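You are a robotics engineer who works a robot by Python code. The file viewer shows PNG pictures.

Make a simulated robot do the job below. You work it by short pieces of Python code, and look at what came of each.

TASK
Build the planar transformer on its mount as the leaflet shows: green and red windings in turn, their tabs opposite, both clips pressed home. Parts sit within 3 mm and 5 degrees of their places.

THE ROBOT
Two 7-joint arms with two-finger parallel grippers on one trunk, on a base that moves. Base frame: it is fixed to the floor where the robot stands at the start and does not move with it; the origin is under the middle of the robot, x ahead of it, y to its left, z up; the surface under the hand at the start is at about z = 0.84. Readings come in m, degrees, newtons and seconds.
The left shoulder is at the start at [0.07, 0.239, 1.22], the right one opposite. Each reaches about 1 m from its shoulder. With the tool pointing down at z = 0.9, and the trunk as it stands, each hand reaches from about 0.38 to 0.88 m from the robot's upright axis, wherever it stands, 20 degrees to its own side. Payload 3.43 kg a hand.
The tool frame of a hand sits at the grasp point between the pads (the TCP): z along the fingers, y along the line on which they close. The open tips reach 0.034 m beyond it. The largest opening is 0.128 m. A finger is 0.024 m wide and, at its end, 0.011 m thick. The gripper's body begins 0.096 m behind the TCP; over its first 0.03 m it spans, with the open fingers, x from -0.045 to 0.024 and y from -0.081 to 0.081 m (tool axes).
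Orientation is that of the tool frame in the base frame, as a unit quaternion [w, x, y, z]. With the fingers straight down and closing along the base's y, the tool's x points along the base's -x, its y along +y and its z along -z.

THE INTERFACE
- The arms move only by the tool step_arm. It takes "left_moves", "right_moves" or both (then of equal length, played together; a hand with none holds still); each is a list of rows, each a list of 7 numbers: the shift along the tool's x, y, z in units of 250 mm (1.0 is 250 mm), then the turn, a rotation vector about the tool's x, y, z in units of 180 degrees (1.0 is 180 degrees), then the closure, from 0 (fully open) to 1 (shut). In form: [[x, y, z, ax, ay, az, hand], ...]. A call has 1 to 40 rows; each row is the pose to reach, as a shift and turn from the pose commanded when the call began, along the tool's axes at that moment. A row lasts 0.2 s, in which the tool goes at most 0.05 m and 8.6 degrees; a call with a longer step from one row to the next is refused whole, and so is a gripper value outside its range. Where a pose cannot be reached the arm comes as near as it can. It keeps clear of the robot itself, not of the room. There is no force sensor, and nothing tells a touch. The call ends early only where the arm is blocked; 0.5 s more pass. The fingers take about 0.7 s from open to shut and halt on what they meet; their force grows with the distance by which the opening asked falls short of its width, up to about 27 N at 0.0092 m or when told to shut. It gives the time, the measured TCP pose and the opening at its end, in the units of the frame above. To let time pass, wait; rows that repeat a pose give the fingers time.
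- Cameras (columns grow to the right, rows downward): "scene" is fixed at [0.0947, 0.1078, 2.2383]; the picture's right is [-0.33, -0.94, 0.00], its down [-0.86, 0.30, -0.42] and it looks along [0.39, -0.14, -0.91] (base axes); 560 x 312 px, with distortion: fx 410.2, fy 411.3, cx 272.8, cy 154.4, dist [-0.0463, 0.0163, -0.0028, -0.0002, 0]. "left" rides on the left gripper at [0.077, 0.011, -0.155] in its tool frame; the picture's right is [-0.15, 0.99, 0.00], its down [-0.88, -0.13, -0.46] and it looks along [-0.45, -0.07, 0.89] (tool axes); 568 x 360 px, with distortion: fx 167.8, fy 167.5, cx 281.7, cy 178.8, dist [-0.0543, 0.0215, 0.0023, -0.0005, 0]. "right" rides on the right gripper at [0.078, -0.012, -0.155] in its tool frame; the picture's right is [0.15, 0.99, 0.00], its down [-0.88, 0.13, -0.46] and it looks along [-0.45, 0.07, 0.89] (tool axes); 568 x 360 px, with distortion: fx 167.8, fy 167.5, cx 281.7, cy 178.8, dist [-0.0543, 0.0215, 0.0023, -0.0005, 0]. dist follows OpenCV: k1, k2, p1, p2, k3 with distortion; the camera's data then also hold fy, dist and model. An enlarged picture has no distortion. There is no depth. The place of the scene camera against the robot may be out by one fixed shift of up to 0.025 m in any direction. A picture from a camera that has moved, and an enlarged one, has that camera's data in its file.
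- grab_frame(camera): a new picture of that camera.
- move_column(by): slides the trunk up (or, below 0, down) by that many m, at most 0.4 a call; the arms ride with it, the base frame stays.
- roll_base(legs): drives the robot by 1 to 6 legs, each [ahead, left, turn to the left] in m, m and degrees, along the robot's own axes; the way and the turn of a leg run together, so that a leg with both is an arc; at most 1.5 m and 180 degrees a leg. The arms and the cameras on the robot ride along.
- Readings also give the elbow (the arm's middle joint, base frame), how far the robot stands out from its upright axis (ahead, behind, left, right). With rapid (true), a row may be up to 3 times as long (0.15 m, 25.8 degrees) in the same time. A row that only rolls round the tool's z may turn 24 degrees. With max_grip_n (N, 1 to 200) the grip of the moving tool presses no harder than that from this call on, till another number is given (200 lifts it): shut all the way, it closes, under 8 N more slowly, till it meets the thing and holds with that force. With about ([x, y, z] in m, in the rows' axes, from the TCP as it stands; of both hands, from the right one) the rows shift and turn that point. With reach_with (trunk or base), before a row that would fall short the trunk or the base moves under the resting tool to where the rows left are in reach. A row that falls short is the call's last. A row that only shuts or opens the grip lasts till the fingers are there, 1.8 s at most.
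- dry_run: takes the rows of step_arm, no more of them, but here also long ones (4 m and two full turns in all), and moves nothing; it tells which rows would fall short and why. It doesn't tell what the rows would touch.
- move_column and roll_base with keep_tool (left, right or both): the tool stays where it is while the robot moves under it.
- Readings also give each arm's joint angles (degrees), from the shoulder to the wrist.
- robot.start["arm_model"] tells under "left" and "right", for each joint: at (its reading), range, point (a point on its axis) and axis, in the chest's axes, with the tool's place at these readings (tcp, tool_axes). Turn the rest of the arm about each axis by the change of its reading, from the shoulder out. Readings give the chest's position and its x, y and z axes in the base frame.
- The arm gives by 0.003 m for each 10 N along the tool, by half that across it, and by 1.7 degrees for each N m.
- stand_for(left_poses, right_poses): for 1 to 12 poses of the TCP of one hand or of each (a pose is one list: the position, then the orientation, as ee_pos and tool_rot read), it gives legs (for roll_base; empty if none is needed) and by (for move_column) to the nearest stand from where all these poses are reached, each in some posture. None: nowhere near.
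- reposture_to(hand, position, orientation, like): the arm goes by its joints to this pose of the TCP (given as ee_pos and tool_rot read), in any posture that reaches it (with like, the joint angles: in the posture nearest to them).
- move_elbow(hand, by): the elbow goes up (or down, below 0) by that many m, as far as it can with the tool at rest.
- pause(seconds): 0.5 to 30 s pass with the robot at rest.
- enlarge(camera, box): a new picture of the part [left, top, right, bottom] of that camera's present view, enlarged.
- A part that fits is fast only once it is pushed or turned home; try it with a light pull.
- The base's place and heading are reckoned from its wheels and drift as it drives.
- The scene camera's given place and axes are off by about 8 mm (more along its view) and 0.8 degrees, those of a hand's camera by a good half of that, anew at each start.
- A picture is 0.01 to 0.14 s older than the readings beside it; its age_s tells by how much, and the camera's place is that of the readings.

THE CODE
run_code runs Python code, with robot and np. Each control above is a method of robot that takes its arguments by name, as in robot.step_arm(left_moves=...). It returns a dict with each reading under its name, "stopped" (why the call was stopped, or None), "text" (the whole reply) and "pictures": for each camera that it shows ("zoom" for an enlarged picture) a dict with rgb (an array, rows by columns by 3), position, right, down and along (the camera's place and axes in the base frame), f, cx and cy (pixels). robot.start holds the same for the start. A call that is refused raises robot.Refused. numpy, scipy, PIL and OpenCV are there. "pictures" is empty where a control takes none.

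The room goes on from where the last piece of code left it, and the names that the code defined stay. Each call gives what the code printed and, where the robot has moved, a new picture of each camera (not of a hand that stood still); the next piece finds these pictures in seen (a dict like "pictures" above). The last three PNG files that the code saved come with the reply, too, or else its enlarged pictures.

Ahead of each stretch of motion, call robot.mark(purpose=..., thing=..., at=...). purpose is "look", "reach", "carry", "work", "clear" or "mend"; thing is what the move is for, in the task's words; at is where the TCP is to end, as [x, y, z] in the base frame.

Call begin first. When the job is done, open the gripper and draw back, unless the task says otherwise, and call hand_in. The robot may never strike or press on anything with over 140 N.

Request:
begin()

```text
The code runs in /workdir/runs/start0.
t: 0.0
left_ee_pos: [0.7117, 0.2002, 1.0938]
left_tool_rot: [-0.001, 0.0, 1.0, 0.0]
left_finger_gap: 0.1281
left_joint angles: [84.1, 25.5, -59.5, 75.6, 76.7, -115.2, 45.7]
left_elbow: [0.4691, 0.3981, 1.1952]
right_ee_pos: [0.4366, -0.2858, 1.1669]
right_tool_rot: [-0.002, 0.0, 1.0, 0.0]
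right_finger_gap: 0.1281
right_joint angles: [92.8, 54.4, -58.8, 126.9, -67.2, 115.1, -101.9]
right_elbow: [0.3397, -0.5721, 1.2521]
trunk travel left (down, up): [-0.7, 0.24]
robot x, y, heading: [-0.0022, -0.0009, -0.1]
stands out: [0.77, 0.299, 0.486, 0.652]
chest position: [0.0042, -0.0018, 1.2184]
chest axes: [[1.0, 0.0, -0.0043], [0.0, 1.0, 0.0006], [0.0043, -0.0006, 1.0]]
at 0 s; pictures: scene, right, left
```

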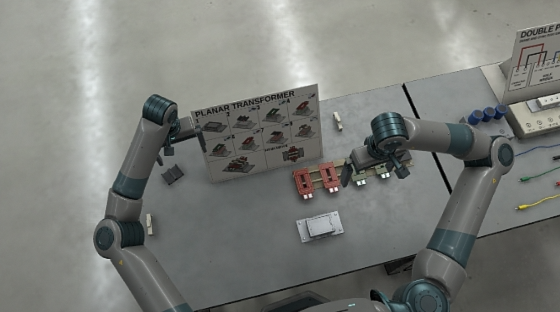

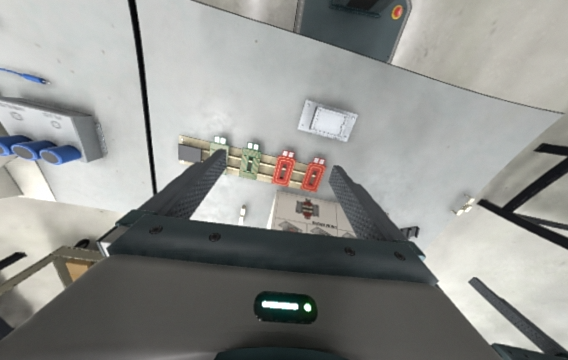

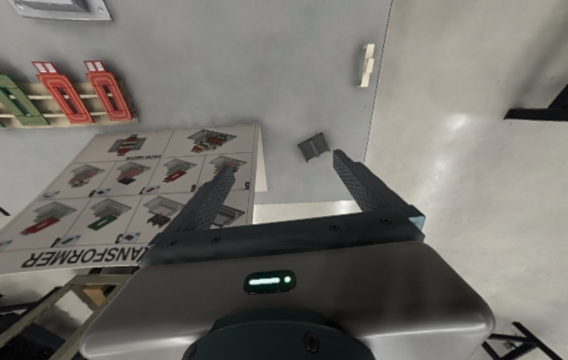

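```python
from PIL import Image
import cv2
def save(p,name,scale=1):
    im=Image.fromarray(p['rgb'] if isinstance(p,dict) else p)
    if scale!=1: im=im.resize((int(im.width*scale),int(im.height*scale)),Image.LANCZOS)
    im.save(name)
r=robot.enlarge(camera='scene',box=[185,75,335,190])
print(r.keys()); p=r['pictures']['zoom']; print({k:(v if k!='rgb' else v.shape) for k,v in p.items()})
save(p,'leaf.png')
print(r['text'])
print(robot.start.keys())
```

```text
dict_keys(['stopped', 'text', '2.71 times; it has an f, cx and cy of its own', 'pictures'])
{'position': array([0.0947, 0.1078, 2.2383]), 'right': array([-0.3272, -0.9449,  0.    ]), 'down': array([-0.8594,  0.2976, -0.4158]), 'along': array([ 0.3929, -0.1361, -0.9095]), 'f': 1112.3, 'cx': 314.7, 'cy': 215.0, 'age_s': 0.037, 'rgb': (312, 560, 3)}
2.71 times; it has an f, cx and cy of its own
dict_keys(['stopped', 'text', 't', 'left_ee_pos', 'left_tool_rot', 'left_finger_gap', 'left_joint angles', 'left_elbow', 'right_ee_pos', 'right_tool_rot', 'right_finger_gap', 'right_joint angles', 'right_elbow', 'trunk travel left (down, up)', 'robot x, y, heading', 'stands out', 'chest position', 'chest axes', 'pictures', 'arm_model'])
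at 0 s; pictures: leaf.png
```

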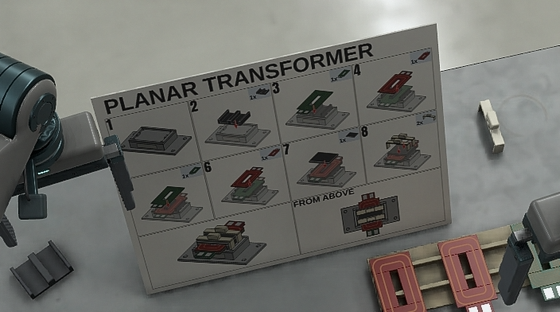

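```python
def zoom(cam,box,name=None,scale=2):
    r=robot.enlarge(camera=cam,box=box)
    p=r['pictures']['zoom']
    if name: save(p,name,scale)
    return p
zoom('scene',[188,100,272,147],'a.png')
zoom('scene',[245,85,329,132],'b.png')
zoom('scene',[200,130,284,177],'c.png')
```

```text
at 0 s; pictures: a.png, b.png, c.png
```

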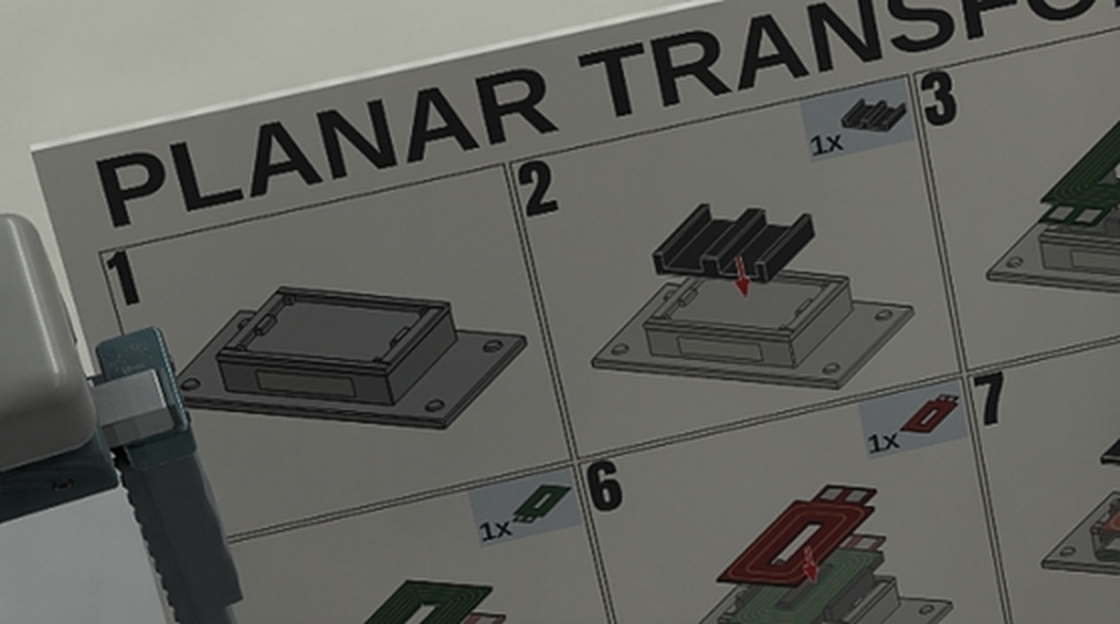

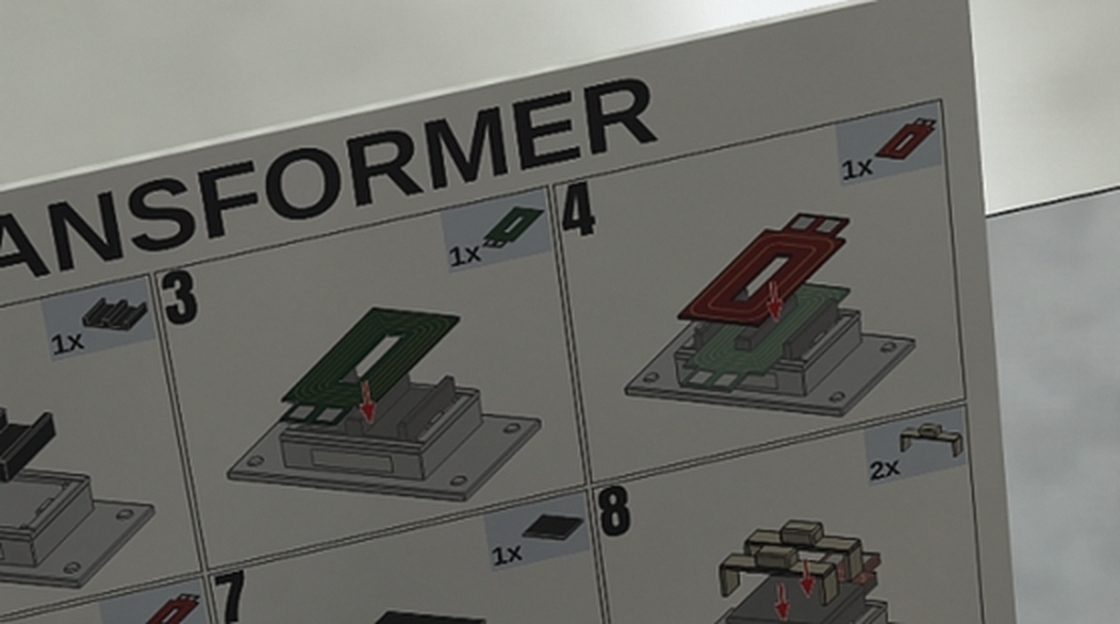

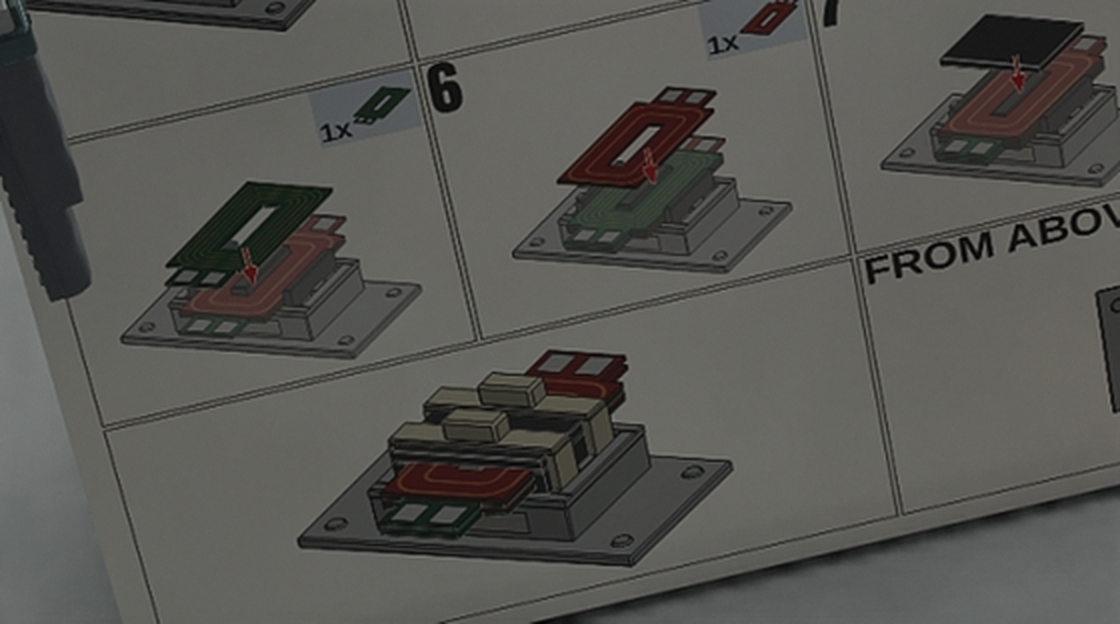

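```python
zoom('scene',[250,117,334,164],'a.png')
zoom('left',[60,110,270,243],'b.png')
zoom('right',[260,170,380,246],'c.png')
```

```text
at 0 s; pictures: a.png, b.png, c.png
```

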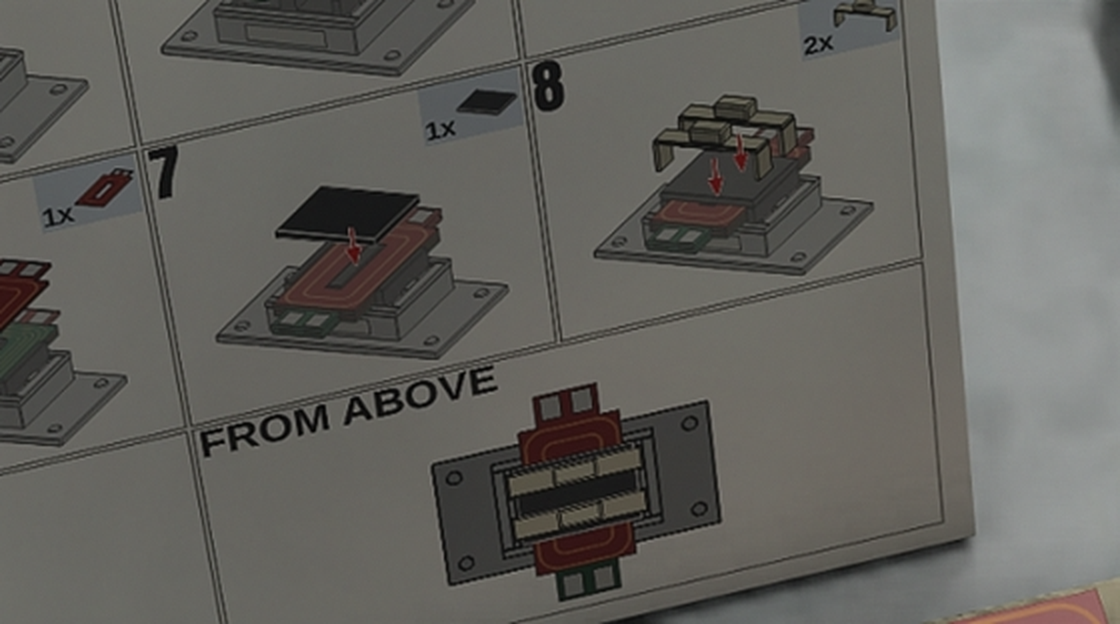

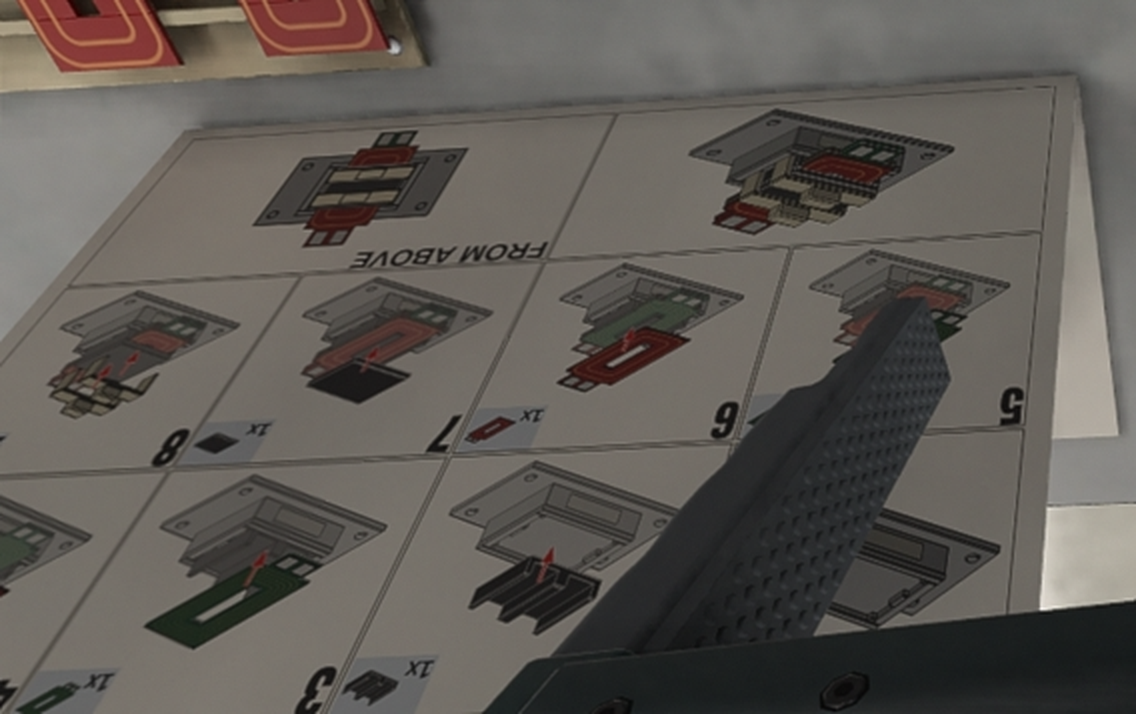

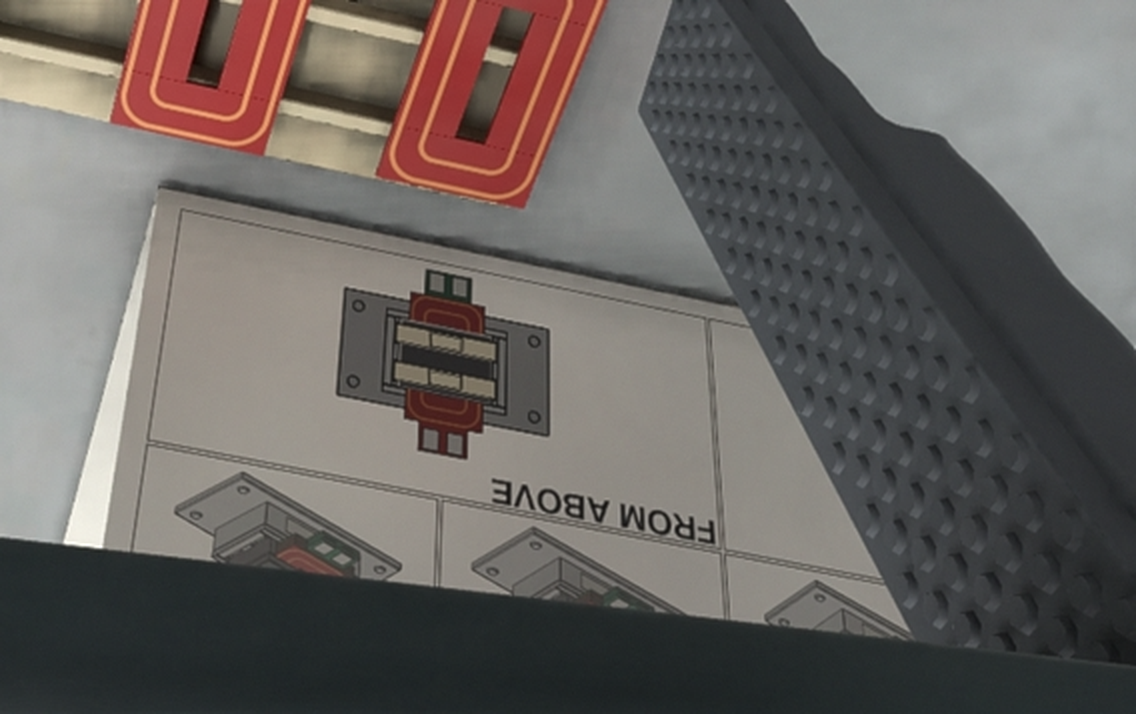

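```python
Z={}
Z['s_mount']=zoom('scene',[278,202,362,249],'a.png')
Z['s_rack']=zoom('scene',[285,140,415,212],'b.png')
Z['r_mount']=zoom('right',[280,90,375,150],'c.png')
```

```text
at 0 s; pictures: a.png, b.png, c.png
```

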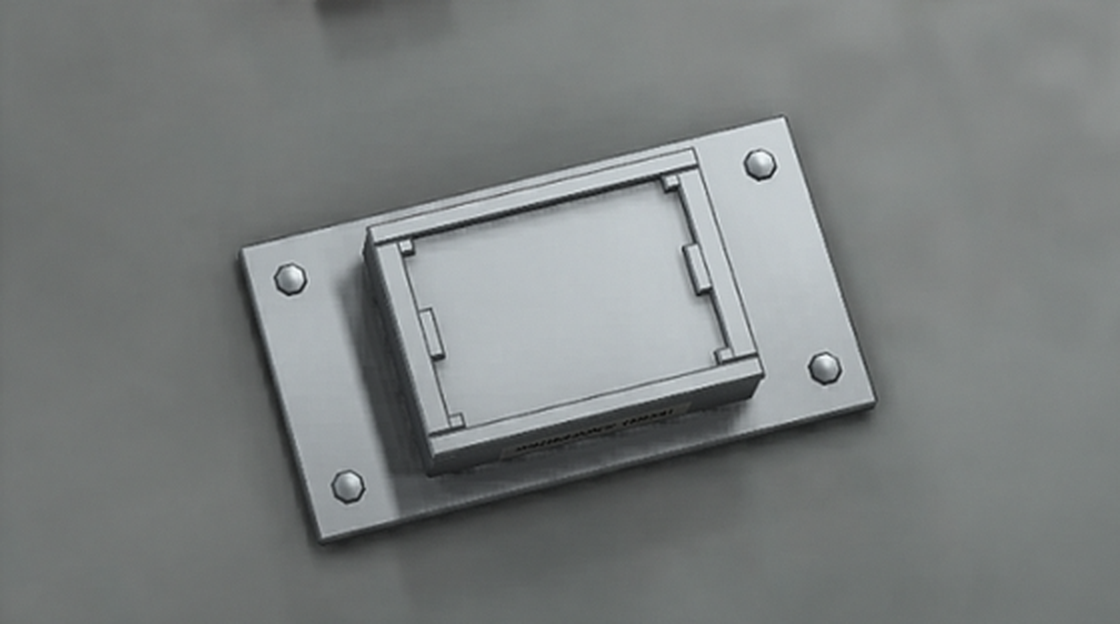

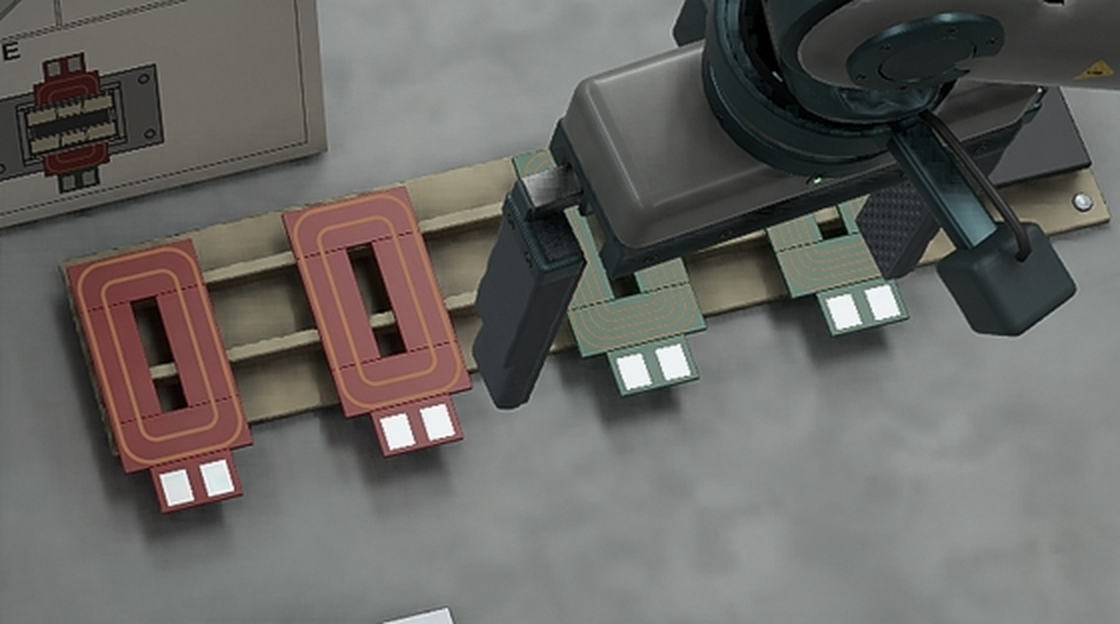

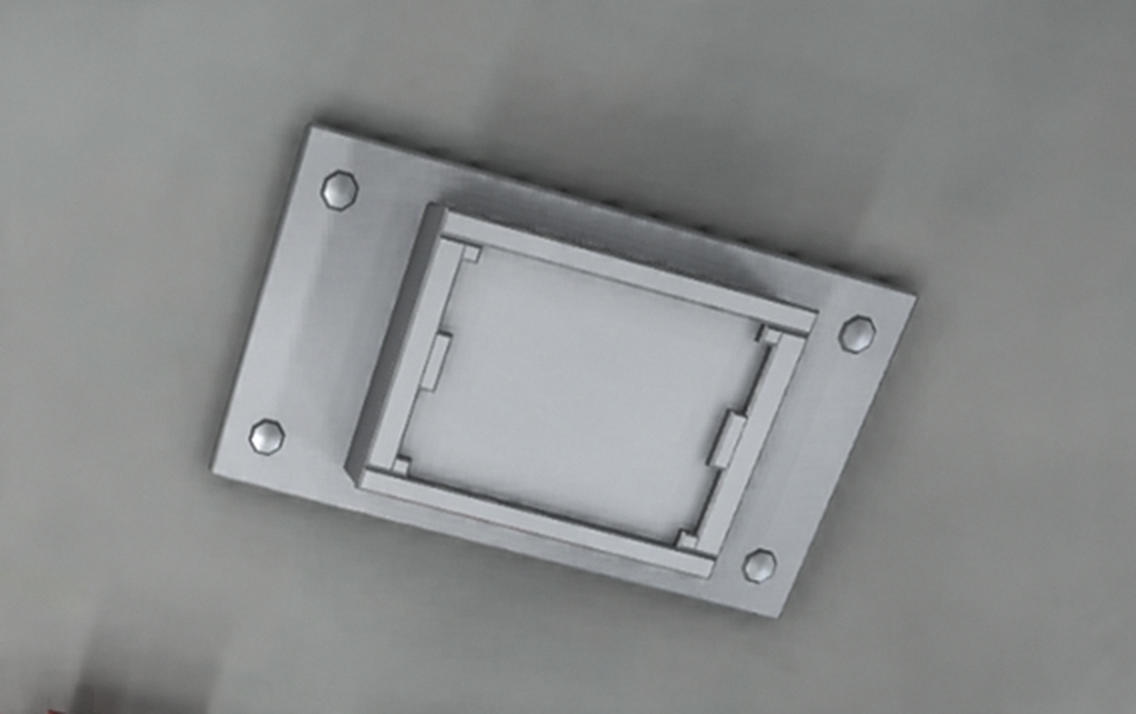

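```python
Z['r_rack']=zoom('right',[170,110,340,218],'a.png')
Z['l_core']=zoom('left',[270,118,365,178],'b.png')
Z['l_clip']=zoom('left',[320,35,415,95],'c.png')
```

```text
at 0 s; pictures: a.png, b.png, c.png
```

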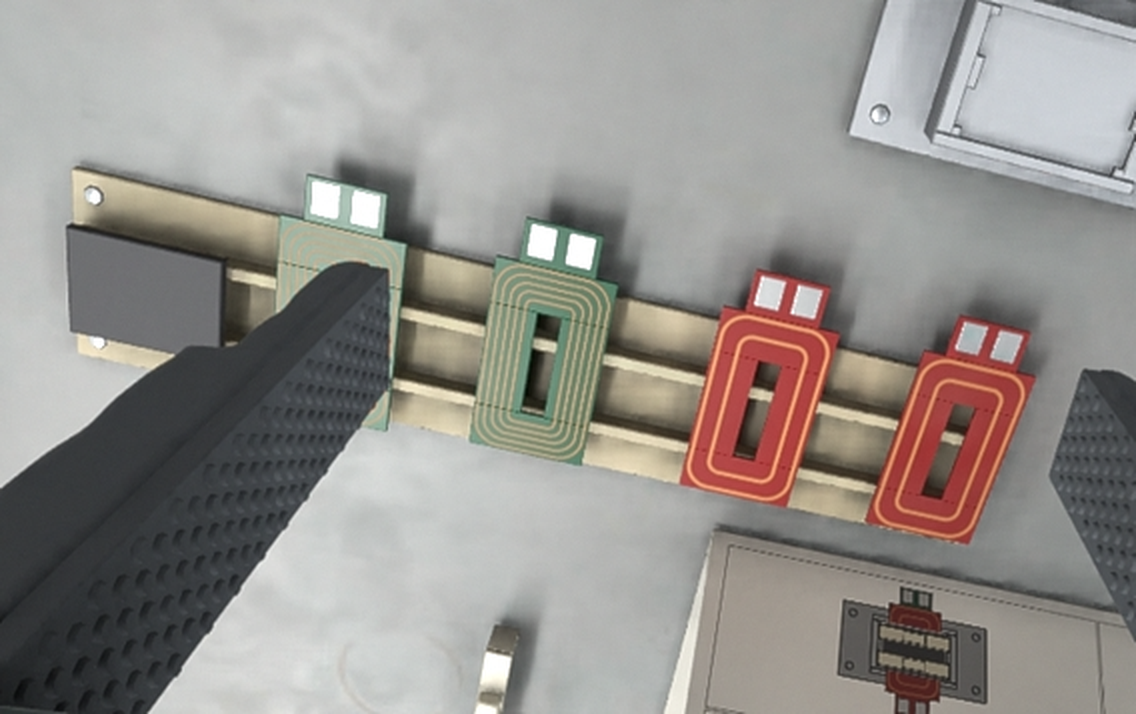

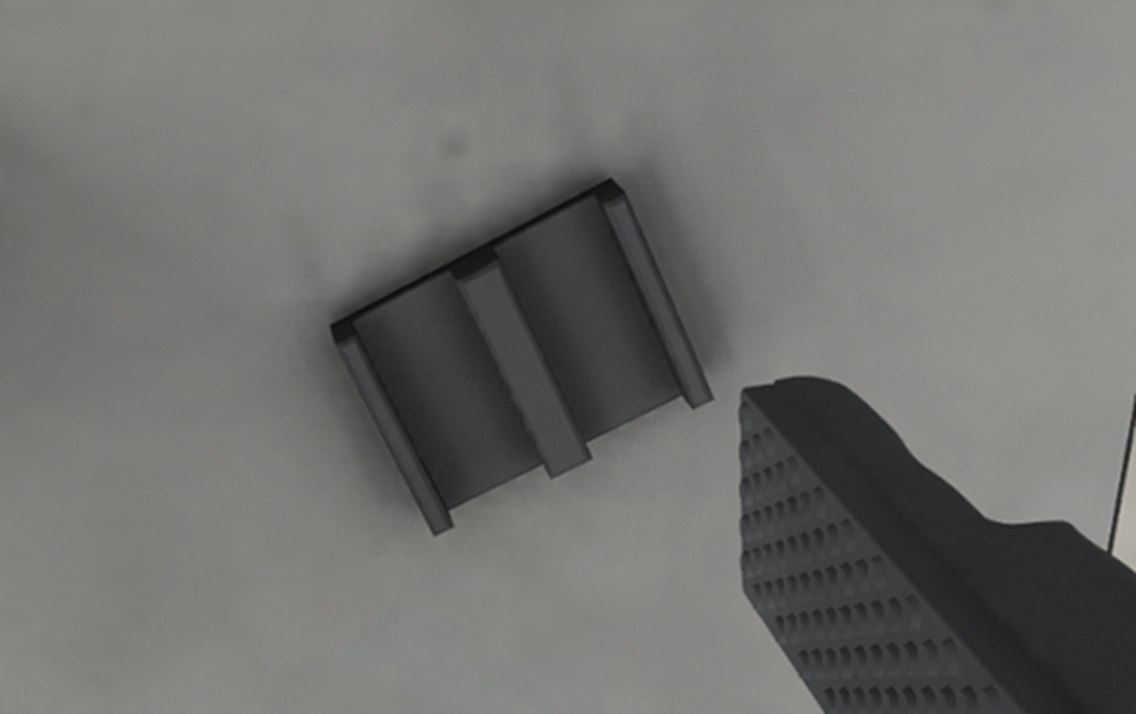

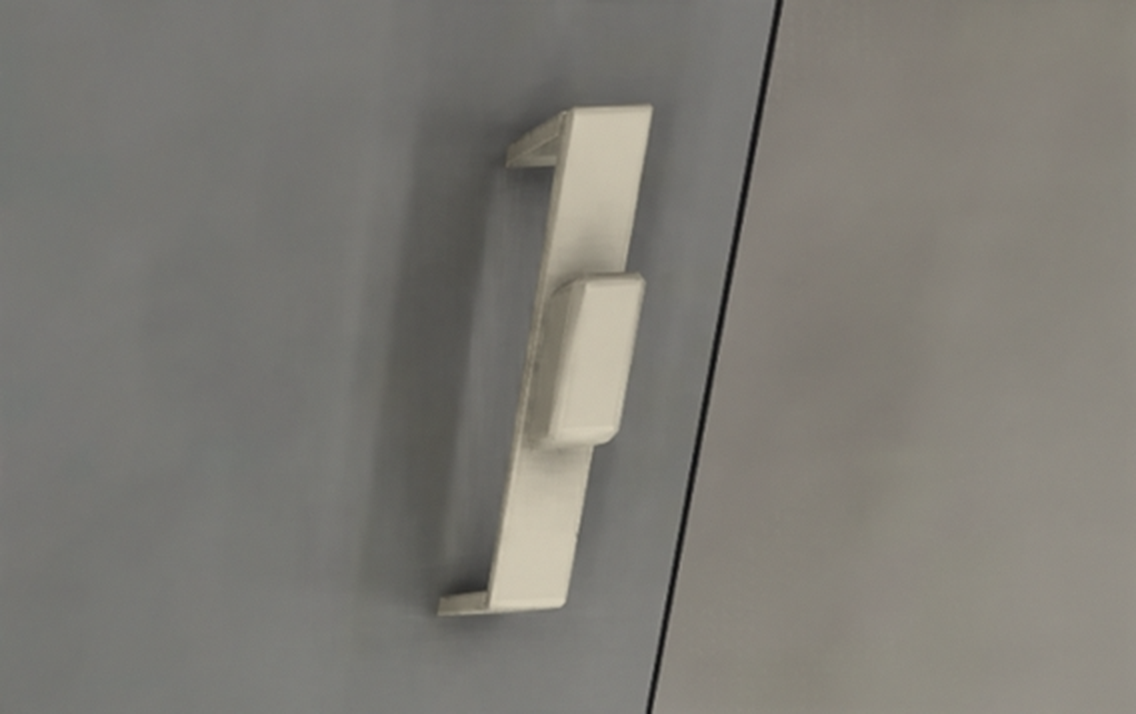

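```python
Z['s_core']=zoom('scene',[130,150,214,197],'a.png')
Z['s_clipL']=zoom('scene',[110,202,194,249],'b.png')
Z['s_clipR']=zoom('scene',[296,98,380,145],'c.png')
```

```text
at 0 s; pictures: a.png, b.png, c.png
```

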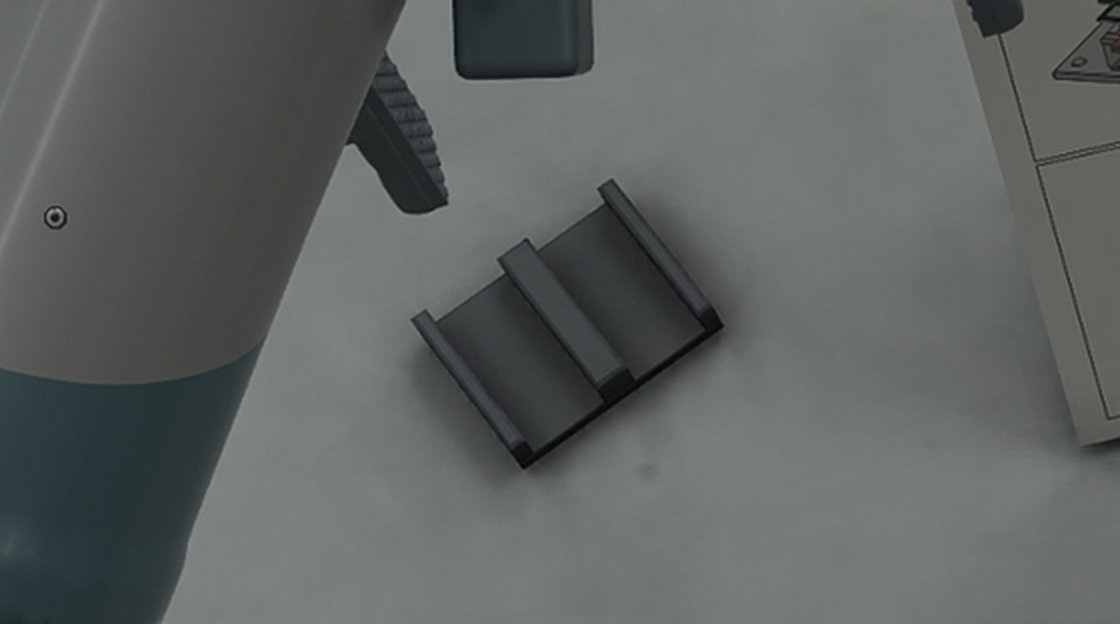

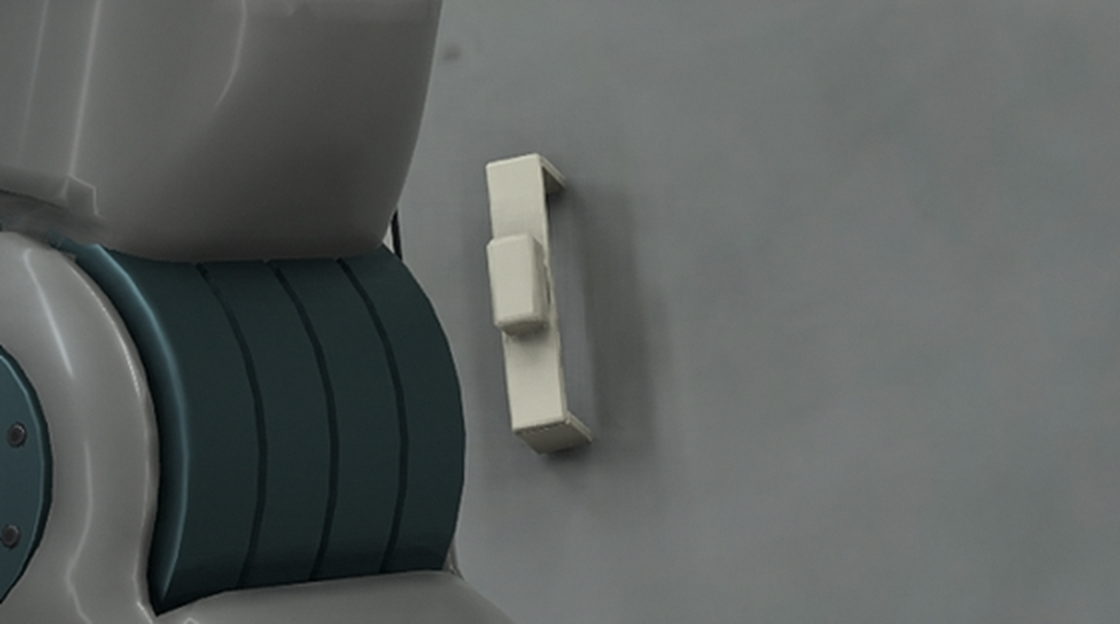

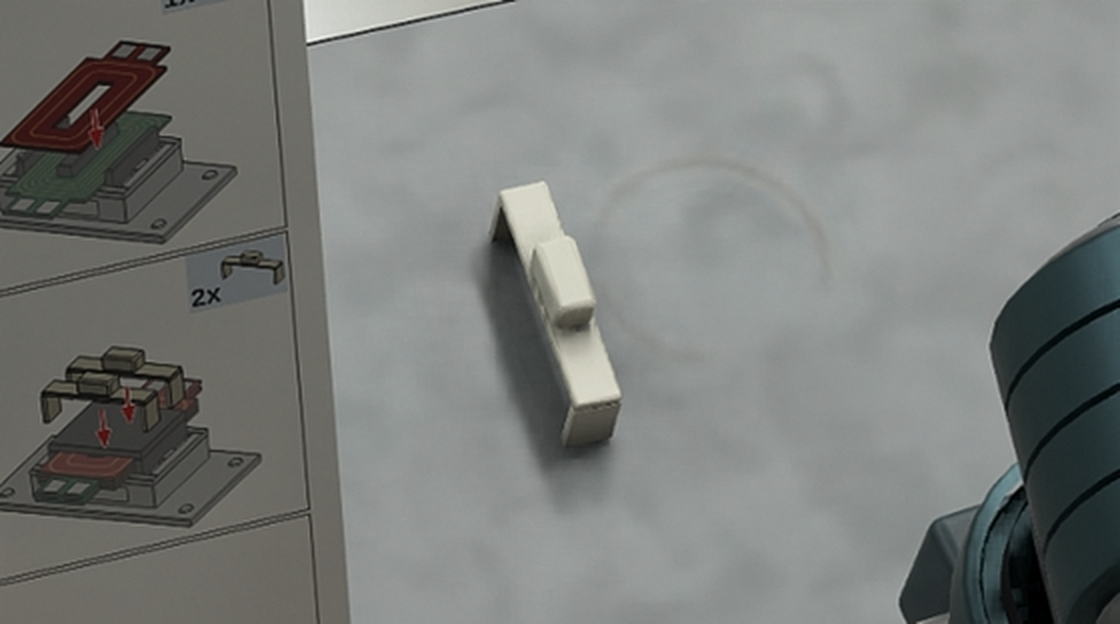

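```python
from scipy.spatial.transform import Rotation as Rot
from scipy.optimize import least_squares
np.set_printoptions(precision=4,suppress=True,linewidth=160)
def ray(p,uv,s=2):
    u=(uv[0]+.5)/s-.5; v=(uv[1]+.5)/s-.5
    d=np.array(p['along'])+np.array(p['right'])*(u-p['cx'])/p['f']+np.array(p['down'])*(v-p['cy'])/p['f']
    return np.array(p['position']),d/np.linalg.norm(d)
def onz(p,uv,z,s=2):
    o,d=ray(p,uv,s); return o+d*(z-o[2])/d[2]
def tri(obs):
    A=np.zeros((3,3));b=np.zeros(3);R=[]
    for p,uv in obs:
        o,d=ray(p,uv);M=np.eye(3)-np.outer(d,d);A+=M;b+=M@o;R.append((o,M))
    x=np.linalg.solve(A,b)
    return x,np.array([np.linalg.norm(M@(x-o)) for o,M in R])
for k,p in Z.items(): print(k,p['position'],p['f'],p['cx'],p['cy'],p['rgb'].shape)
sm=[(290,279),(760,163),(824,368),(348,486)]
rm=[(759,565),(266,436),(339,190),(857,333)]
for a,b in zip(sm,rm): print(tri([(Z['s_mount'],a),(Z['r_mount'],b)]), onz(Z['r_mount'],b,0.845), onz(Z['s_mount'],a,0.845))
print('core')
for a,b in [((411,318),(713,399)),((612,180),(434,534)),((524,469),(611,179)),((723,326),(331,326))]:
    print(tri([(Z['s_core'],a),(Z['l_core'],b)]))
print('clipL')
for a,b in [((486,165),(565,604)),((538,154),(489,606)),((513,431),(653,104)),((567,418),(572,109))]:
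    print(tri([(Z['s_clipL'],a),(Z['l_clip'],b)]))
print(robot.start['arm_model'])
```

```text
s_mount [0.0947 0.1078 2.2383] 2691.7 -31.7 -311.9 (312, 560, 3)
s_rack [0.0947 0.1078 2.2383] 1752.8 -52.1 62.6 (312, 560, 3)
r_mount [ 0.359  -0.2979  1.3201] 953.7 15.5 521.9 (357, 568, 3)
r_rack [ 0.359  -0.2979  1.3201] 540.1 373.2 228.9 (357, 568, 3)
l_core [0.6335 0.2112 1.248 ] 973.7 71.5 361.9 (357, 568, 3)
l_clip [0.6335 0.2112 1.248 ] 924.4 -205.8 828.7 (357, 568, 3)
s_core [0.0947 0.1078 2.2383] 2706.2 947.8 28.9 (312, 560, 3)
s_clipL [0.0947 0.1078 2.2383] 2672.7 1073.2 -310.8 (312, 560, 3)
s_clipR [0.0947 0.1078 2.2383] 2720.8 -153.6 373.4 (312, 560, 3)
(array([ 0.4308, -0.103 ,  0.8398]), array([0.0111, 0.0111])) [ 0.441  -0.1031  0.845 ] [ 0.4183 -0.103   0.845 ]
(array([ 0.4185, -0.232 ,  0.8409]), array([0.0107, 0.0107])) [ 0.4286 -0.2302  0.845 ] [ 0.4068 -0.2326  0.845 ]
(array([ 0.3632, -0.2267,  0.8308]), array([0.0111, 0.0111])) [ 0.3731 -0.2247  0.845 ] [ 0.3501 -0.227   0.845 ]
(array([ 0.3749, -0.0969,  0.8356]), array([0.0113, 0.0113])) [ 0.3854 -0.0975  0.845 ] [ 0.3619 -0.0979  0.845 ]
core
(array([0.8087, 0.3331, 0.7452]), array([0.0061, 0.0061]))
(array([0.9094, 0.2783, 0.5793]), array([0.0006, 0.0006]))
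(array([0.7529, 0.3125, 0.7332]), array([0.0033, 0.0033]))
(array([0.79  , 0.2433, 0.7043]), array([0.0021, 0.0021]))
clipL
(array([0.6403, 0.4084, 0.8089]), array([0.005, 0.005]))
(array([0.6389, 0.3943, 0.8068]), array([0.0045, 0.0045]))
(array([0.5617, 0.4148, 0.8152]), array([0.0041, 0.0041]))
(array([0.5604, 0.4004, 0.8148]), array([0.004, 0.004]))
{'left': {'at': [84.06, 25.49, -59.53, 75.63, 76.67, -115.23, 45.66], 'range': [[-66.0, 170.0], [-23.0, 147.0], [-147.0, 147.0], [2.0, 144.0], [-164.0, 164.0], [-115.0, 115.0], [-172.0, 172.0]], 'point': [[0.0647, 0.1641, 0.0005], [0.0647, 0.2402, 0.0005], [0.1802, 0.2955, -0.011], [0.4632, 0.3992, -0.0227], [0.556, 0.3494, 0.0172], [0.7, 0.2014, 0.1159], [0.7004, 0.2014, 0.0609]], 'axis': [[0.0, -1.0, 0.0006], [0.0991, 0.0006, 0.9951], [-0.8982, -0.4303, 0.0898], [0.1317, -0.4582, -0.879], [-0.6292, 0.6466, -0.4314], [-0.715, -0.6991, -0.005], [-0.0075, 0.0005, 1.0]], 'slides': [False, False, False, False, False, False, False], 'tcp': [0.7017, 0.2013, -0.1201], 'tool_axes': [[-1.0, -0.0002, -0.0075], [-0.0002, 1.0, -0.0005], [0.0075, -0.0005, -1.0]]}, 'right': {'at': [92.81, 54.38, -58.76, 126.87, -67.18, 115.09, -101.93], 'range': [[-66.0, 170.0], [-23.0, 147.0], [-147.0, 147.0], [2.0, 144.0], [-164.0, 164.0], [-115.0, 115.0], [-172.0, 172.0]], 'point': [[0.0647, -0.1625, 0.0007], [0.0647, -0.2387, 0.0008], [0.1395, -0.3431, 0.0048], [0.3356, -0.5707, 0.0324], [0.3837, -0.4866, 0.0898], [0.4258, -0.2838, 0.1871], [0.4262, -0.2838, 0.1321]], 'axis': [[0.0, -1.0, 0.0006], [0.0533, -0.0006, -0.9986], [0.5816, -0.8129, 0.0315], [-0.4666, -0.3015, 0.8315], [0.1841, 0.8864, 0.4248], [-0.9783, 0.2068, -0.0075], [0.0075, -0.0008, -1.0]], 'slides': [False, False, False, False, False, False, False], 'tcp': [0.4276, -0.284, -0.0489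], 'tool_axes': [[-1.0, 0.0001, -0.0075], [0.0001, 1.0, -0.0008], [0.0075, -0.0008, -1.0]]}}
at 0 s; pictures: none, as the robot has not moved
```

```python
Z['r_f1']=zoom('right',[170,135,265,195],'a.png')
Z['r_f2']=zoom('right',[295,150,390,210],'b.png')
Z['l_f1']=zoom('left',[180,150,275,210],'c.png')
def proj(p,X,s=2):
    X=np.atleast_2d(X)-np.array(p['position'])
    zc=X@np.array(p['along'])
    u=p['f']*(X@np.array(p['right']))/zc+p['cx']; v=p['f']*(X@np.array(p['down']))/zc+p['cy']
    return np.c_[(u+.5)*s-.5,(v+.5)*s-.5]
def q2R(q): return Rot.from_quat([q[1],q[2],q[3],q[0]]).as_matrix()
S=robot.start
for h,ks in (('right',['r_f1','r_f2']),('left',['l_f1','l_core'])):
    R=q2R(S[h+'_tool_rot']);t=np.array(S[h+'_ee_pos'])
    for k,sg in zip(ks,(-1,1)):
        print(k,proj(Z[k],[t+R@np.array([x,sg*.064,.034]) for x in (.012,-.012)]))
    p=Z[ks[0]]
    print(R.T@(p['position']-t),R.T@p['right'],R.T@p['down'],R.T@p['along'])
```

```text
r_f1 [[711.9908 177.5157]
 [711.4819 397.9647]]
r_f2 [[482.1321 173.465 ]
 [417.1141 376.6222]]
[ 0.0782 -0.0121 -0.1529] [ 0.1461  0.9892 -0.0001] [-0.879   0.1297 -0.459 ] [-0.4541  0.0672  0.8884]
l_f1 [[589.4599 174.5042]
 [653.3678 377.3554]]
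l_core [[769.3817 380.1318]
 [769.5577 599.401 ]]
[ 0.0785  0.011  -0.154 ] [-0.146   0.9893  0.0007] [-0.8801 -0.1296 -0.4569] [-0.4519 -0.0673  0.8896]
at 0 s; pictures: a.png, b.png, c.png
```

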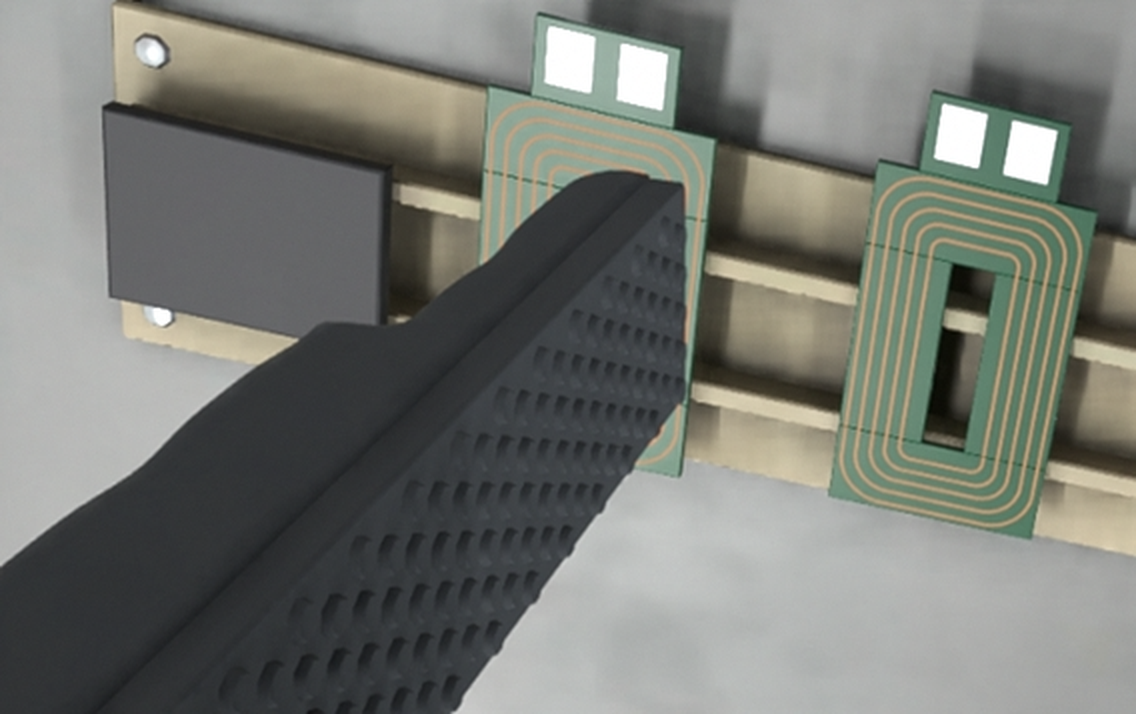

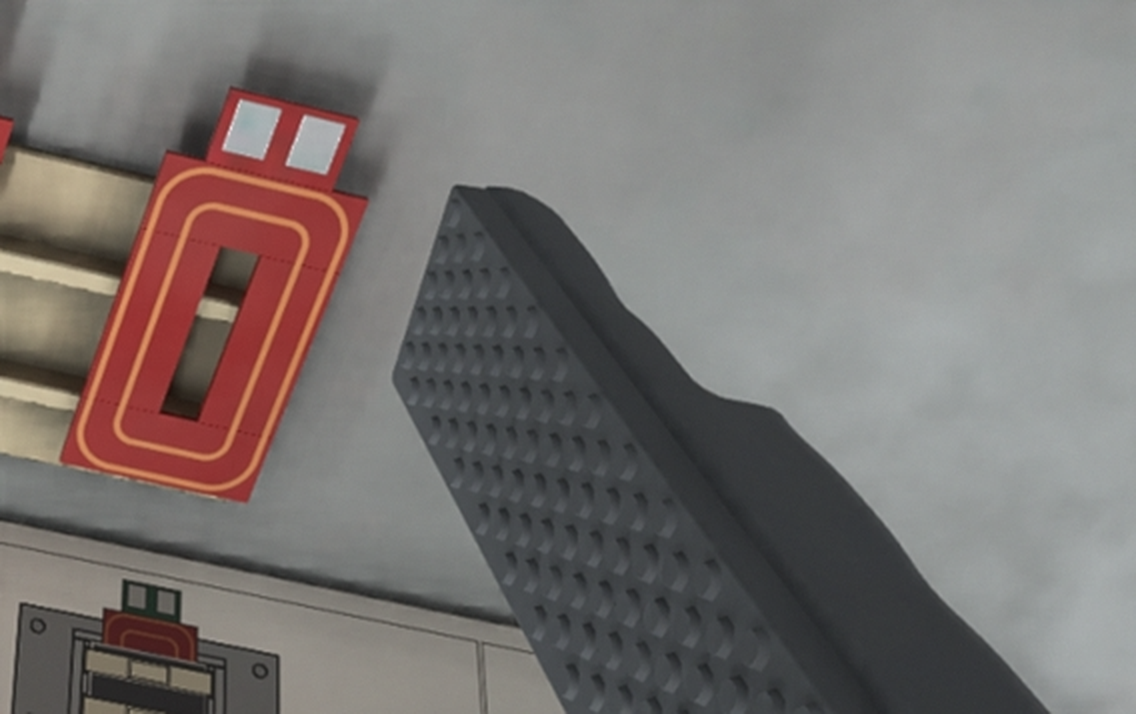

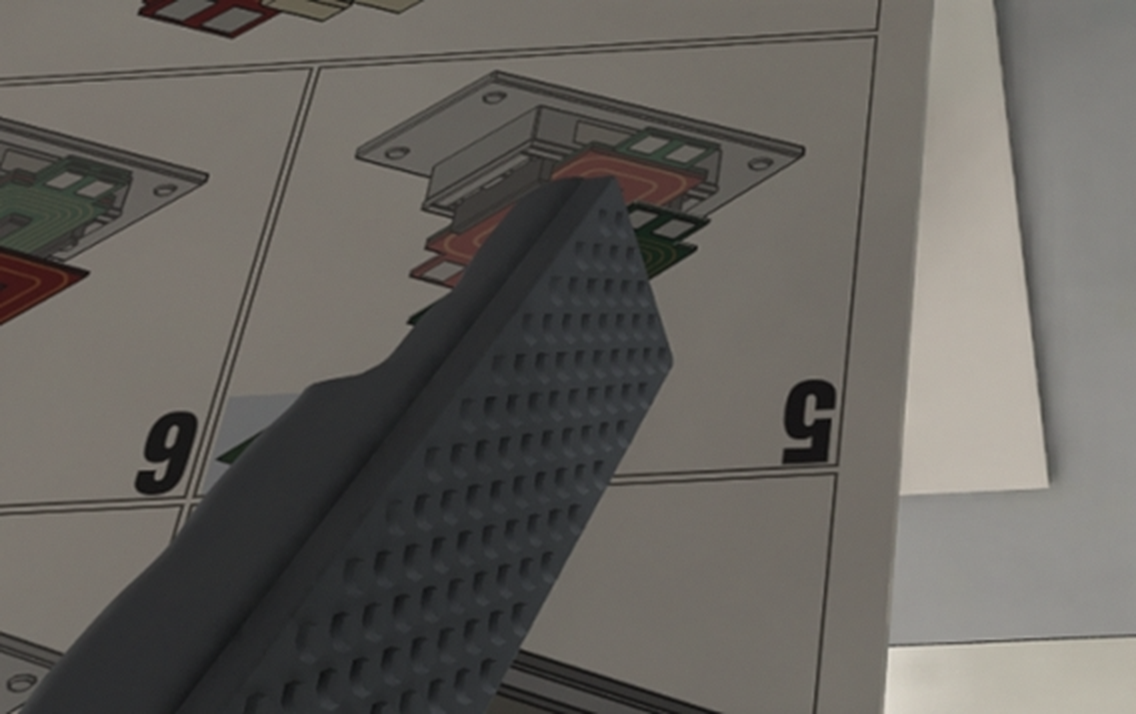

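```python
for c in ('left','right'):
    r=robot.grab_frame(camera=c); print(r['text']); 
    p=r['pictures'][c]; print({k:v for k,v in p.items() if k!='rgb'})
    print({k:v for k,v in S['pictures'][c].items() if k!='rgb'})
Z['l_rack']=zoom('left',[0,50,150,145],'a.png')
Z['l_mount']=zoom('left',[0,0,95,60],'b.png')
Z['r_clipL']=zoom('right',[395,185,490,245],'c.png')
```

```text
taken
{'position': array([0.6335, 0.2112, 1.248 ]), 'right': array([ 0.146 ,  0.9893, -0.001 ]), 'down': array([ 0.881 , -0.1296,  0.4551]), 'along': array([ 0.4501, -0.0673, -0.8905]), 'f': 167.8, 'cx': 281.7, 'cy': 178.8, 'fy': 167.5, 'dist': array([-0.0543,  0.0215,  0.0023, -0.0005,  0.    ]), 'model': 'radial', 'age_s': 0.042}
{'position': array([0.6335, 0.2112, 1.248 ]), 'right': array([ 0.146 ,  0.9893, -0.001 ]), 'down': array([ 0.881 , -0.1296,  0.4551]), 'along': array([ 0.4501, -0.0673, -0.8905]), 'f': 167.8, 'cx': 281.7, 'cy': 178.8, 'fy': 167.5, 'dist': array([-0.0543,  0.0215,  0.0023, -0.0005,  0.    ]), 'model': 'radial', 'age_s': 0.042}
taken
{'position': array([ 0.359 , -0.2979,  1.3201]), 'right': array([-0.1461,  0.9892,  0.0007]), 'down': array([0.8808, 0.1297, 0.4555]), 'along': array([ 0.4505,  0.0672, -0.8902]), 'f': 167.8, 'cx': 281.7, 'cy': 178.8, 'fy': 167.5, 'dist': array([-0.0543,  0.0215,  0.0023, -0.0005,  0.    ]), 'model': 'radial', 'age_s': 0.027}
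{'position': array([ 0.359 , -0.2979,  1.3201]), 'right': array([-0.1461,  0.9892,  0.0007]), 'down': array([0.8808, 0.1297, 0.4555]), 'along': array([ 0.4505,  0.0672, -0.8902]), 'f': 167.8, 'cx': 281.7, 'cy': 178.8, 'fy': 167.5, 'dist': array([-0.0543,  0.0215,  0.0023, -0.0005,  0.    ]), 'model': 'radial', 'age_s': 0.027}
at 0 s; pictures: a.png, b.png, c.png
```

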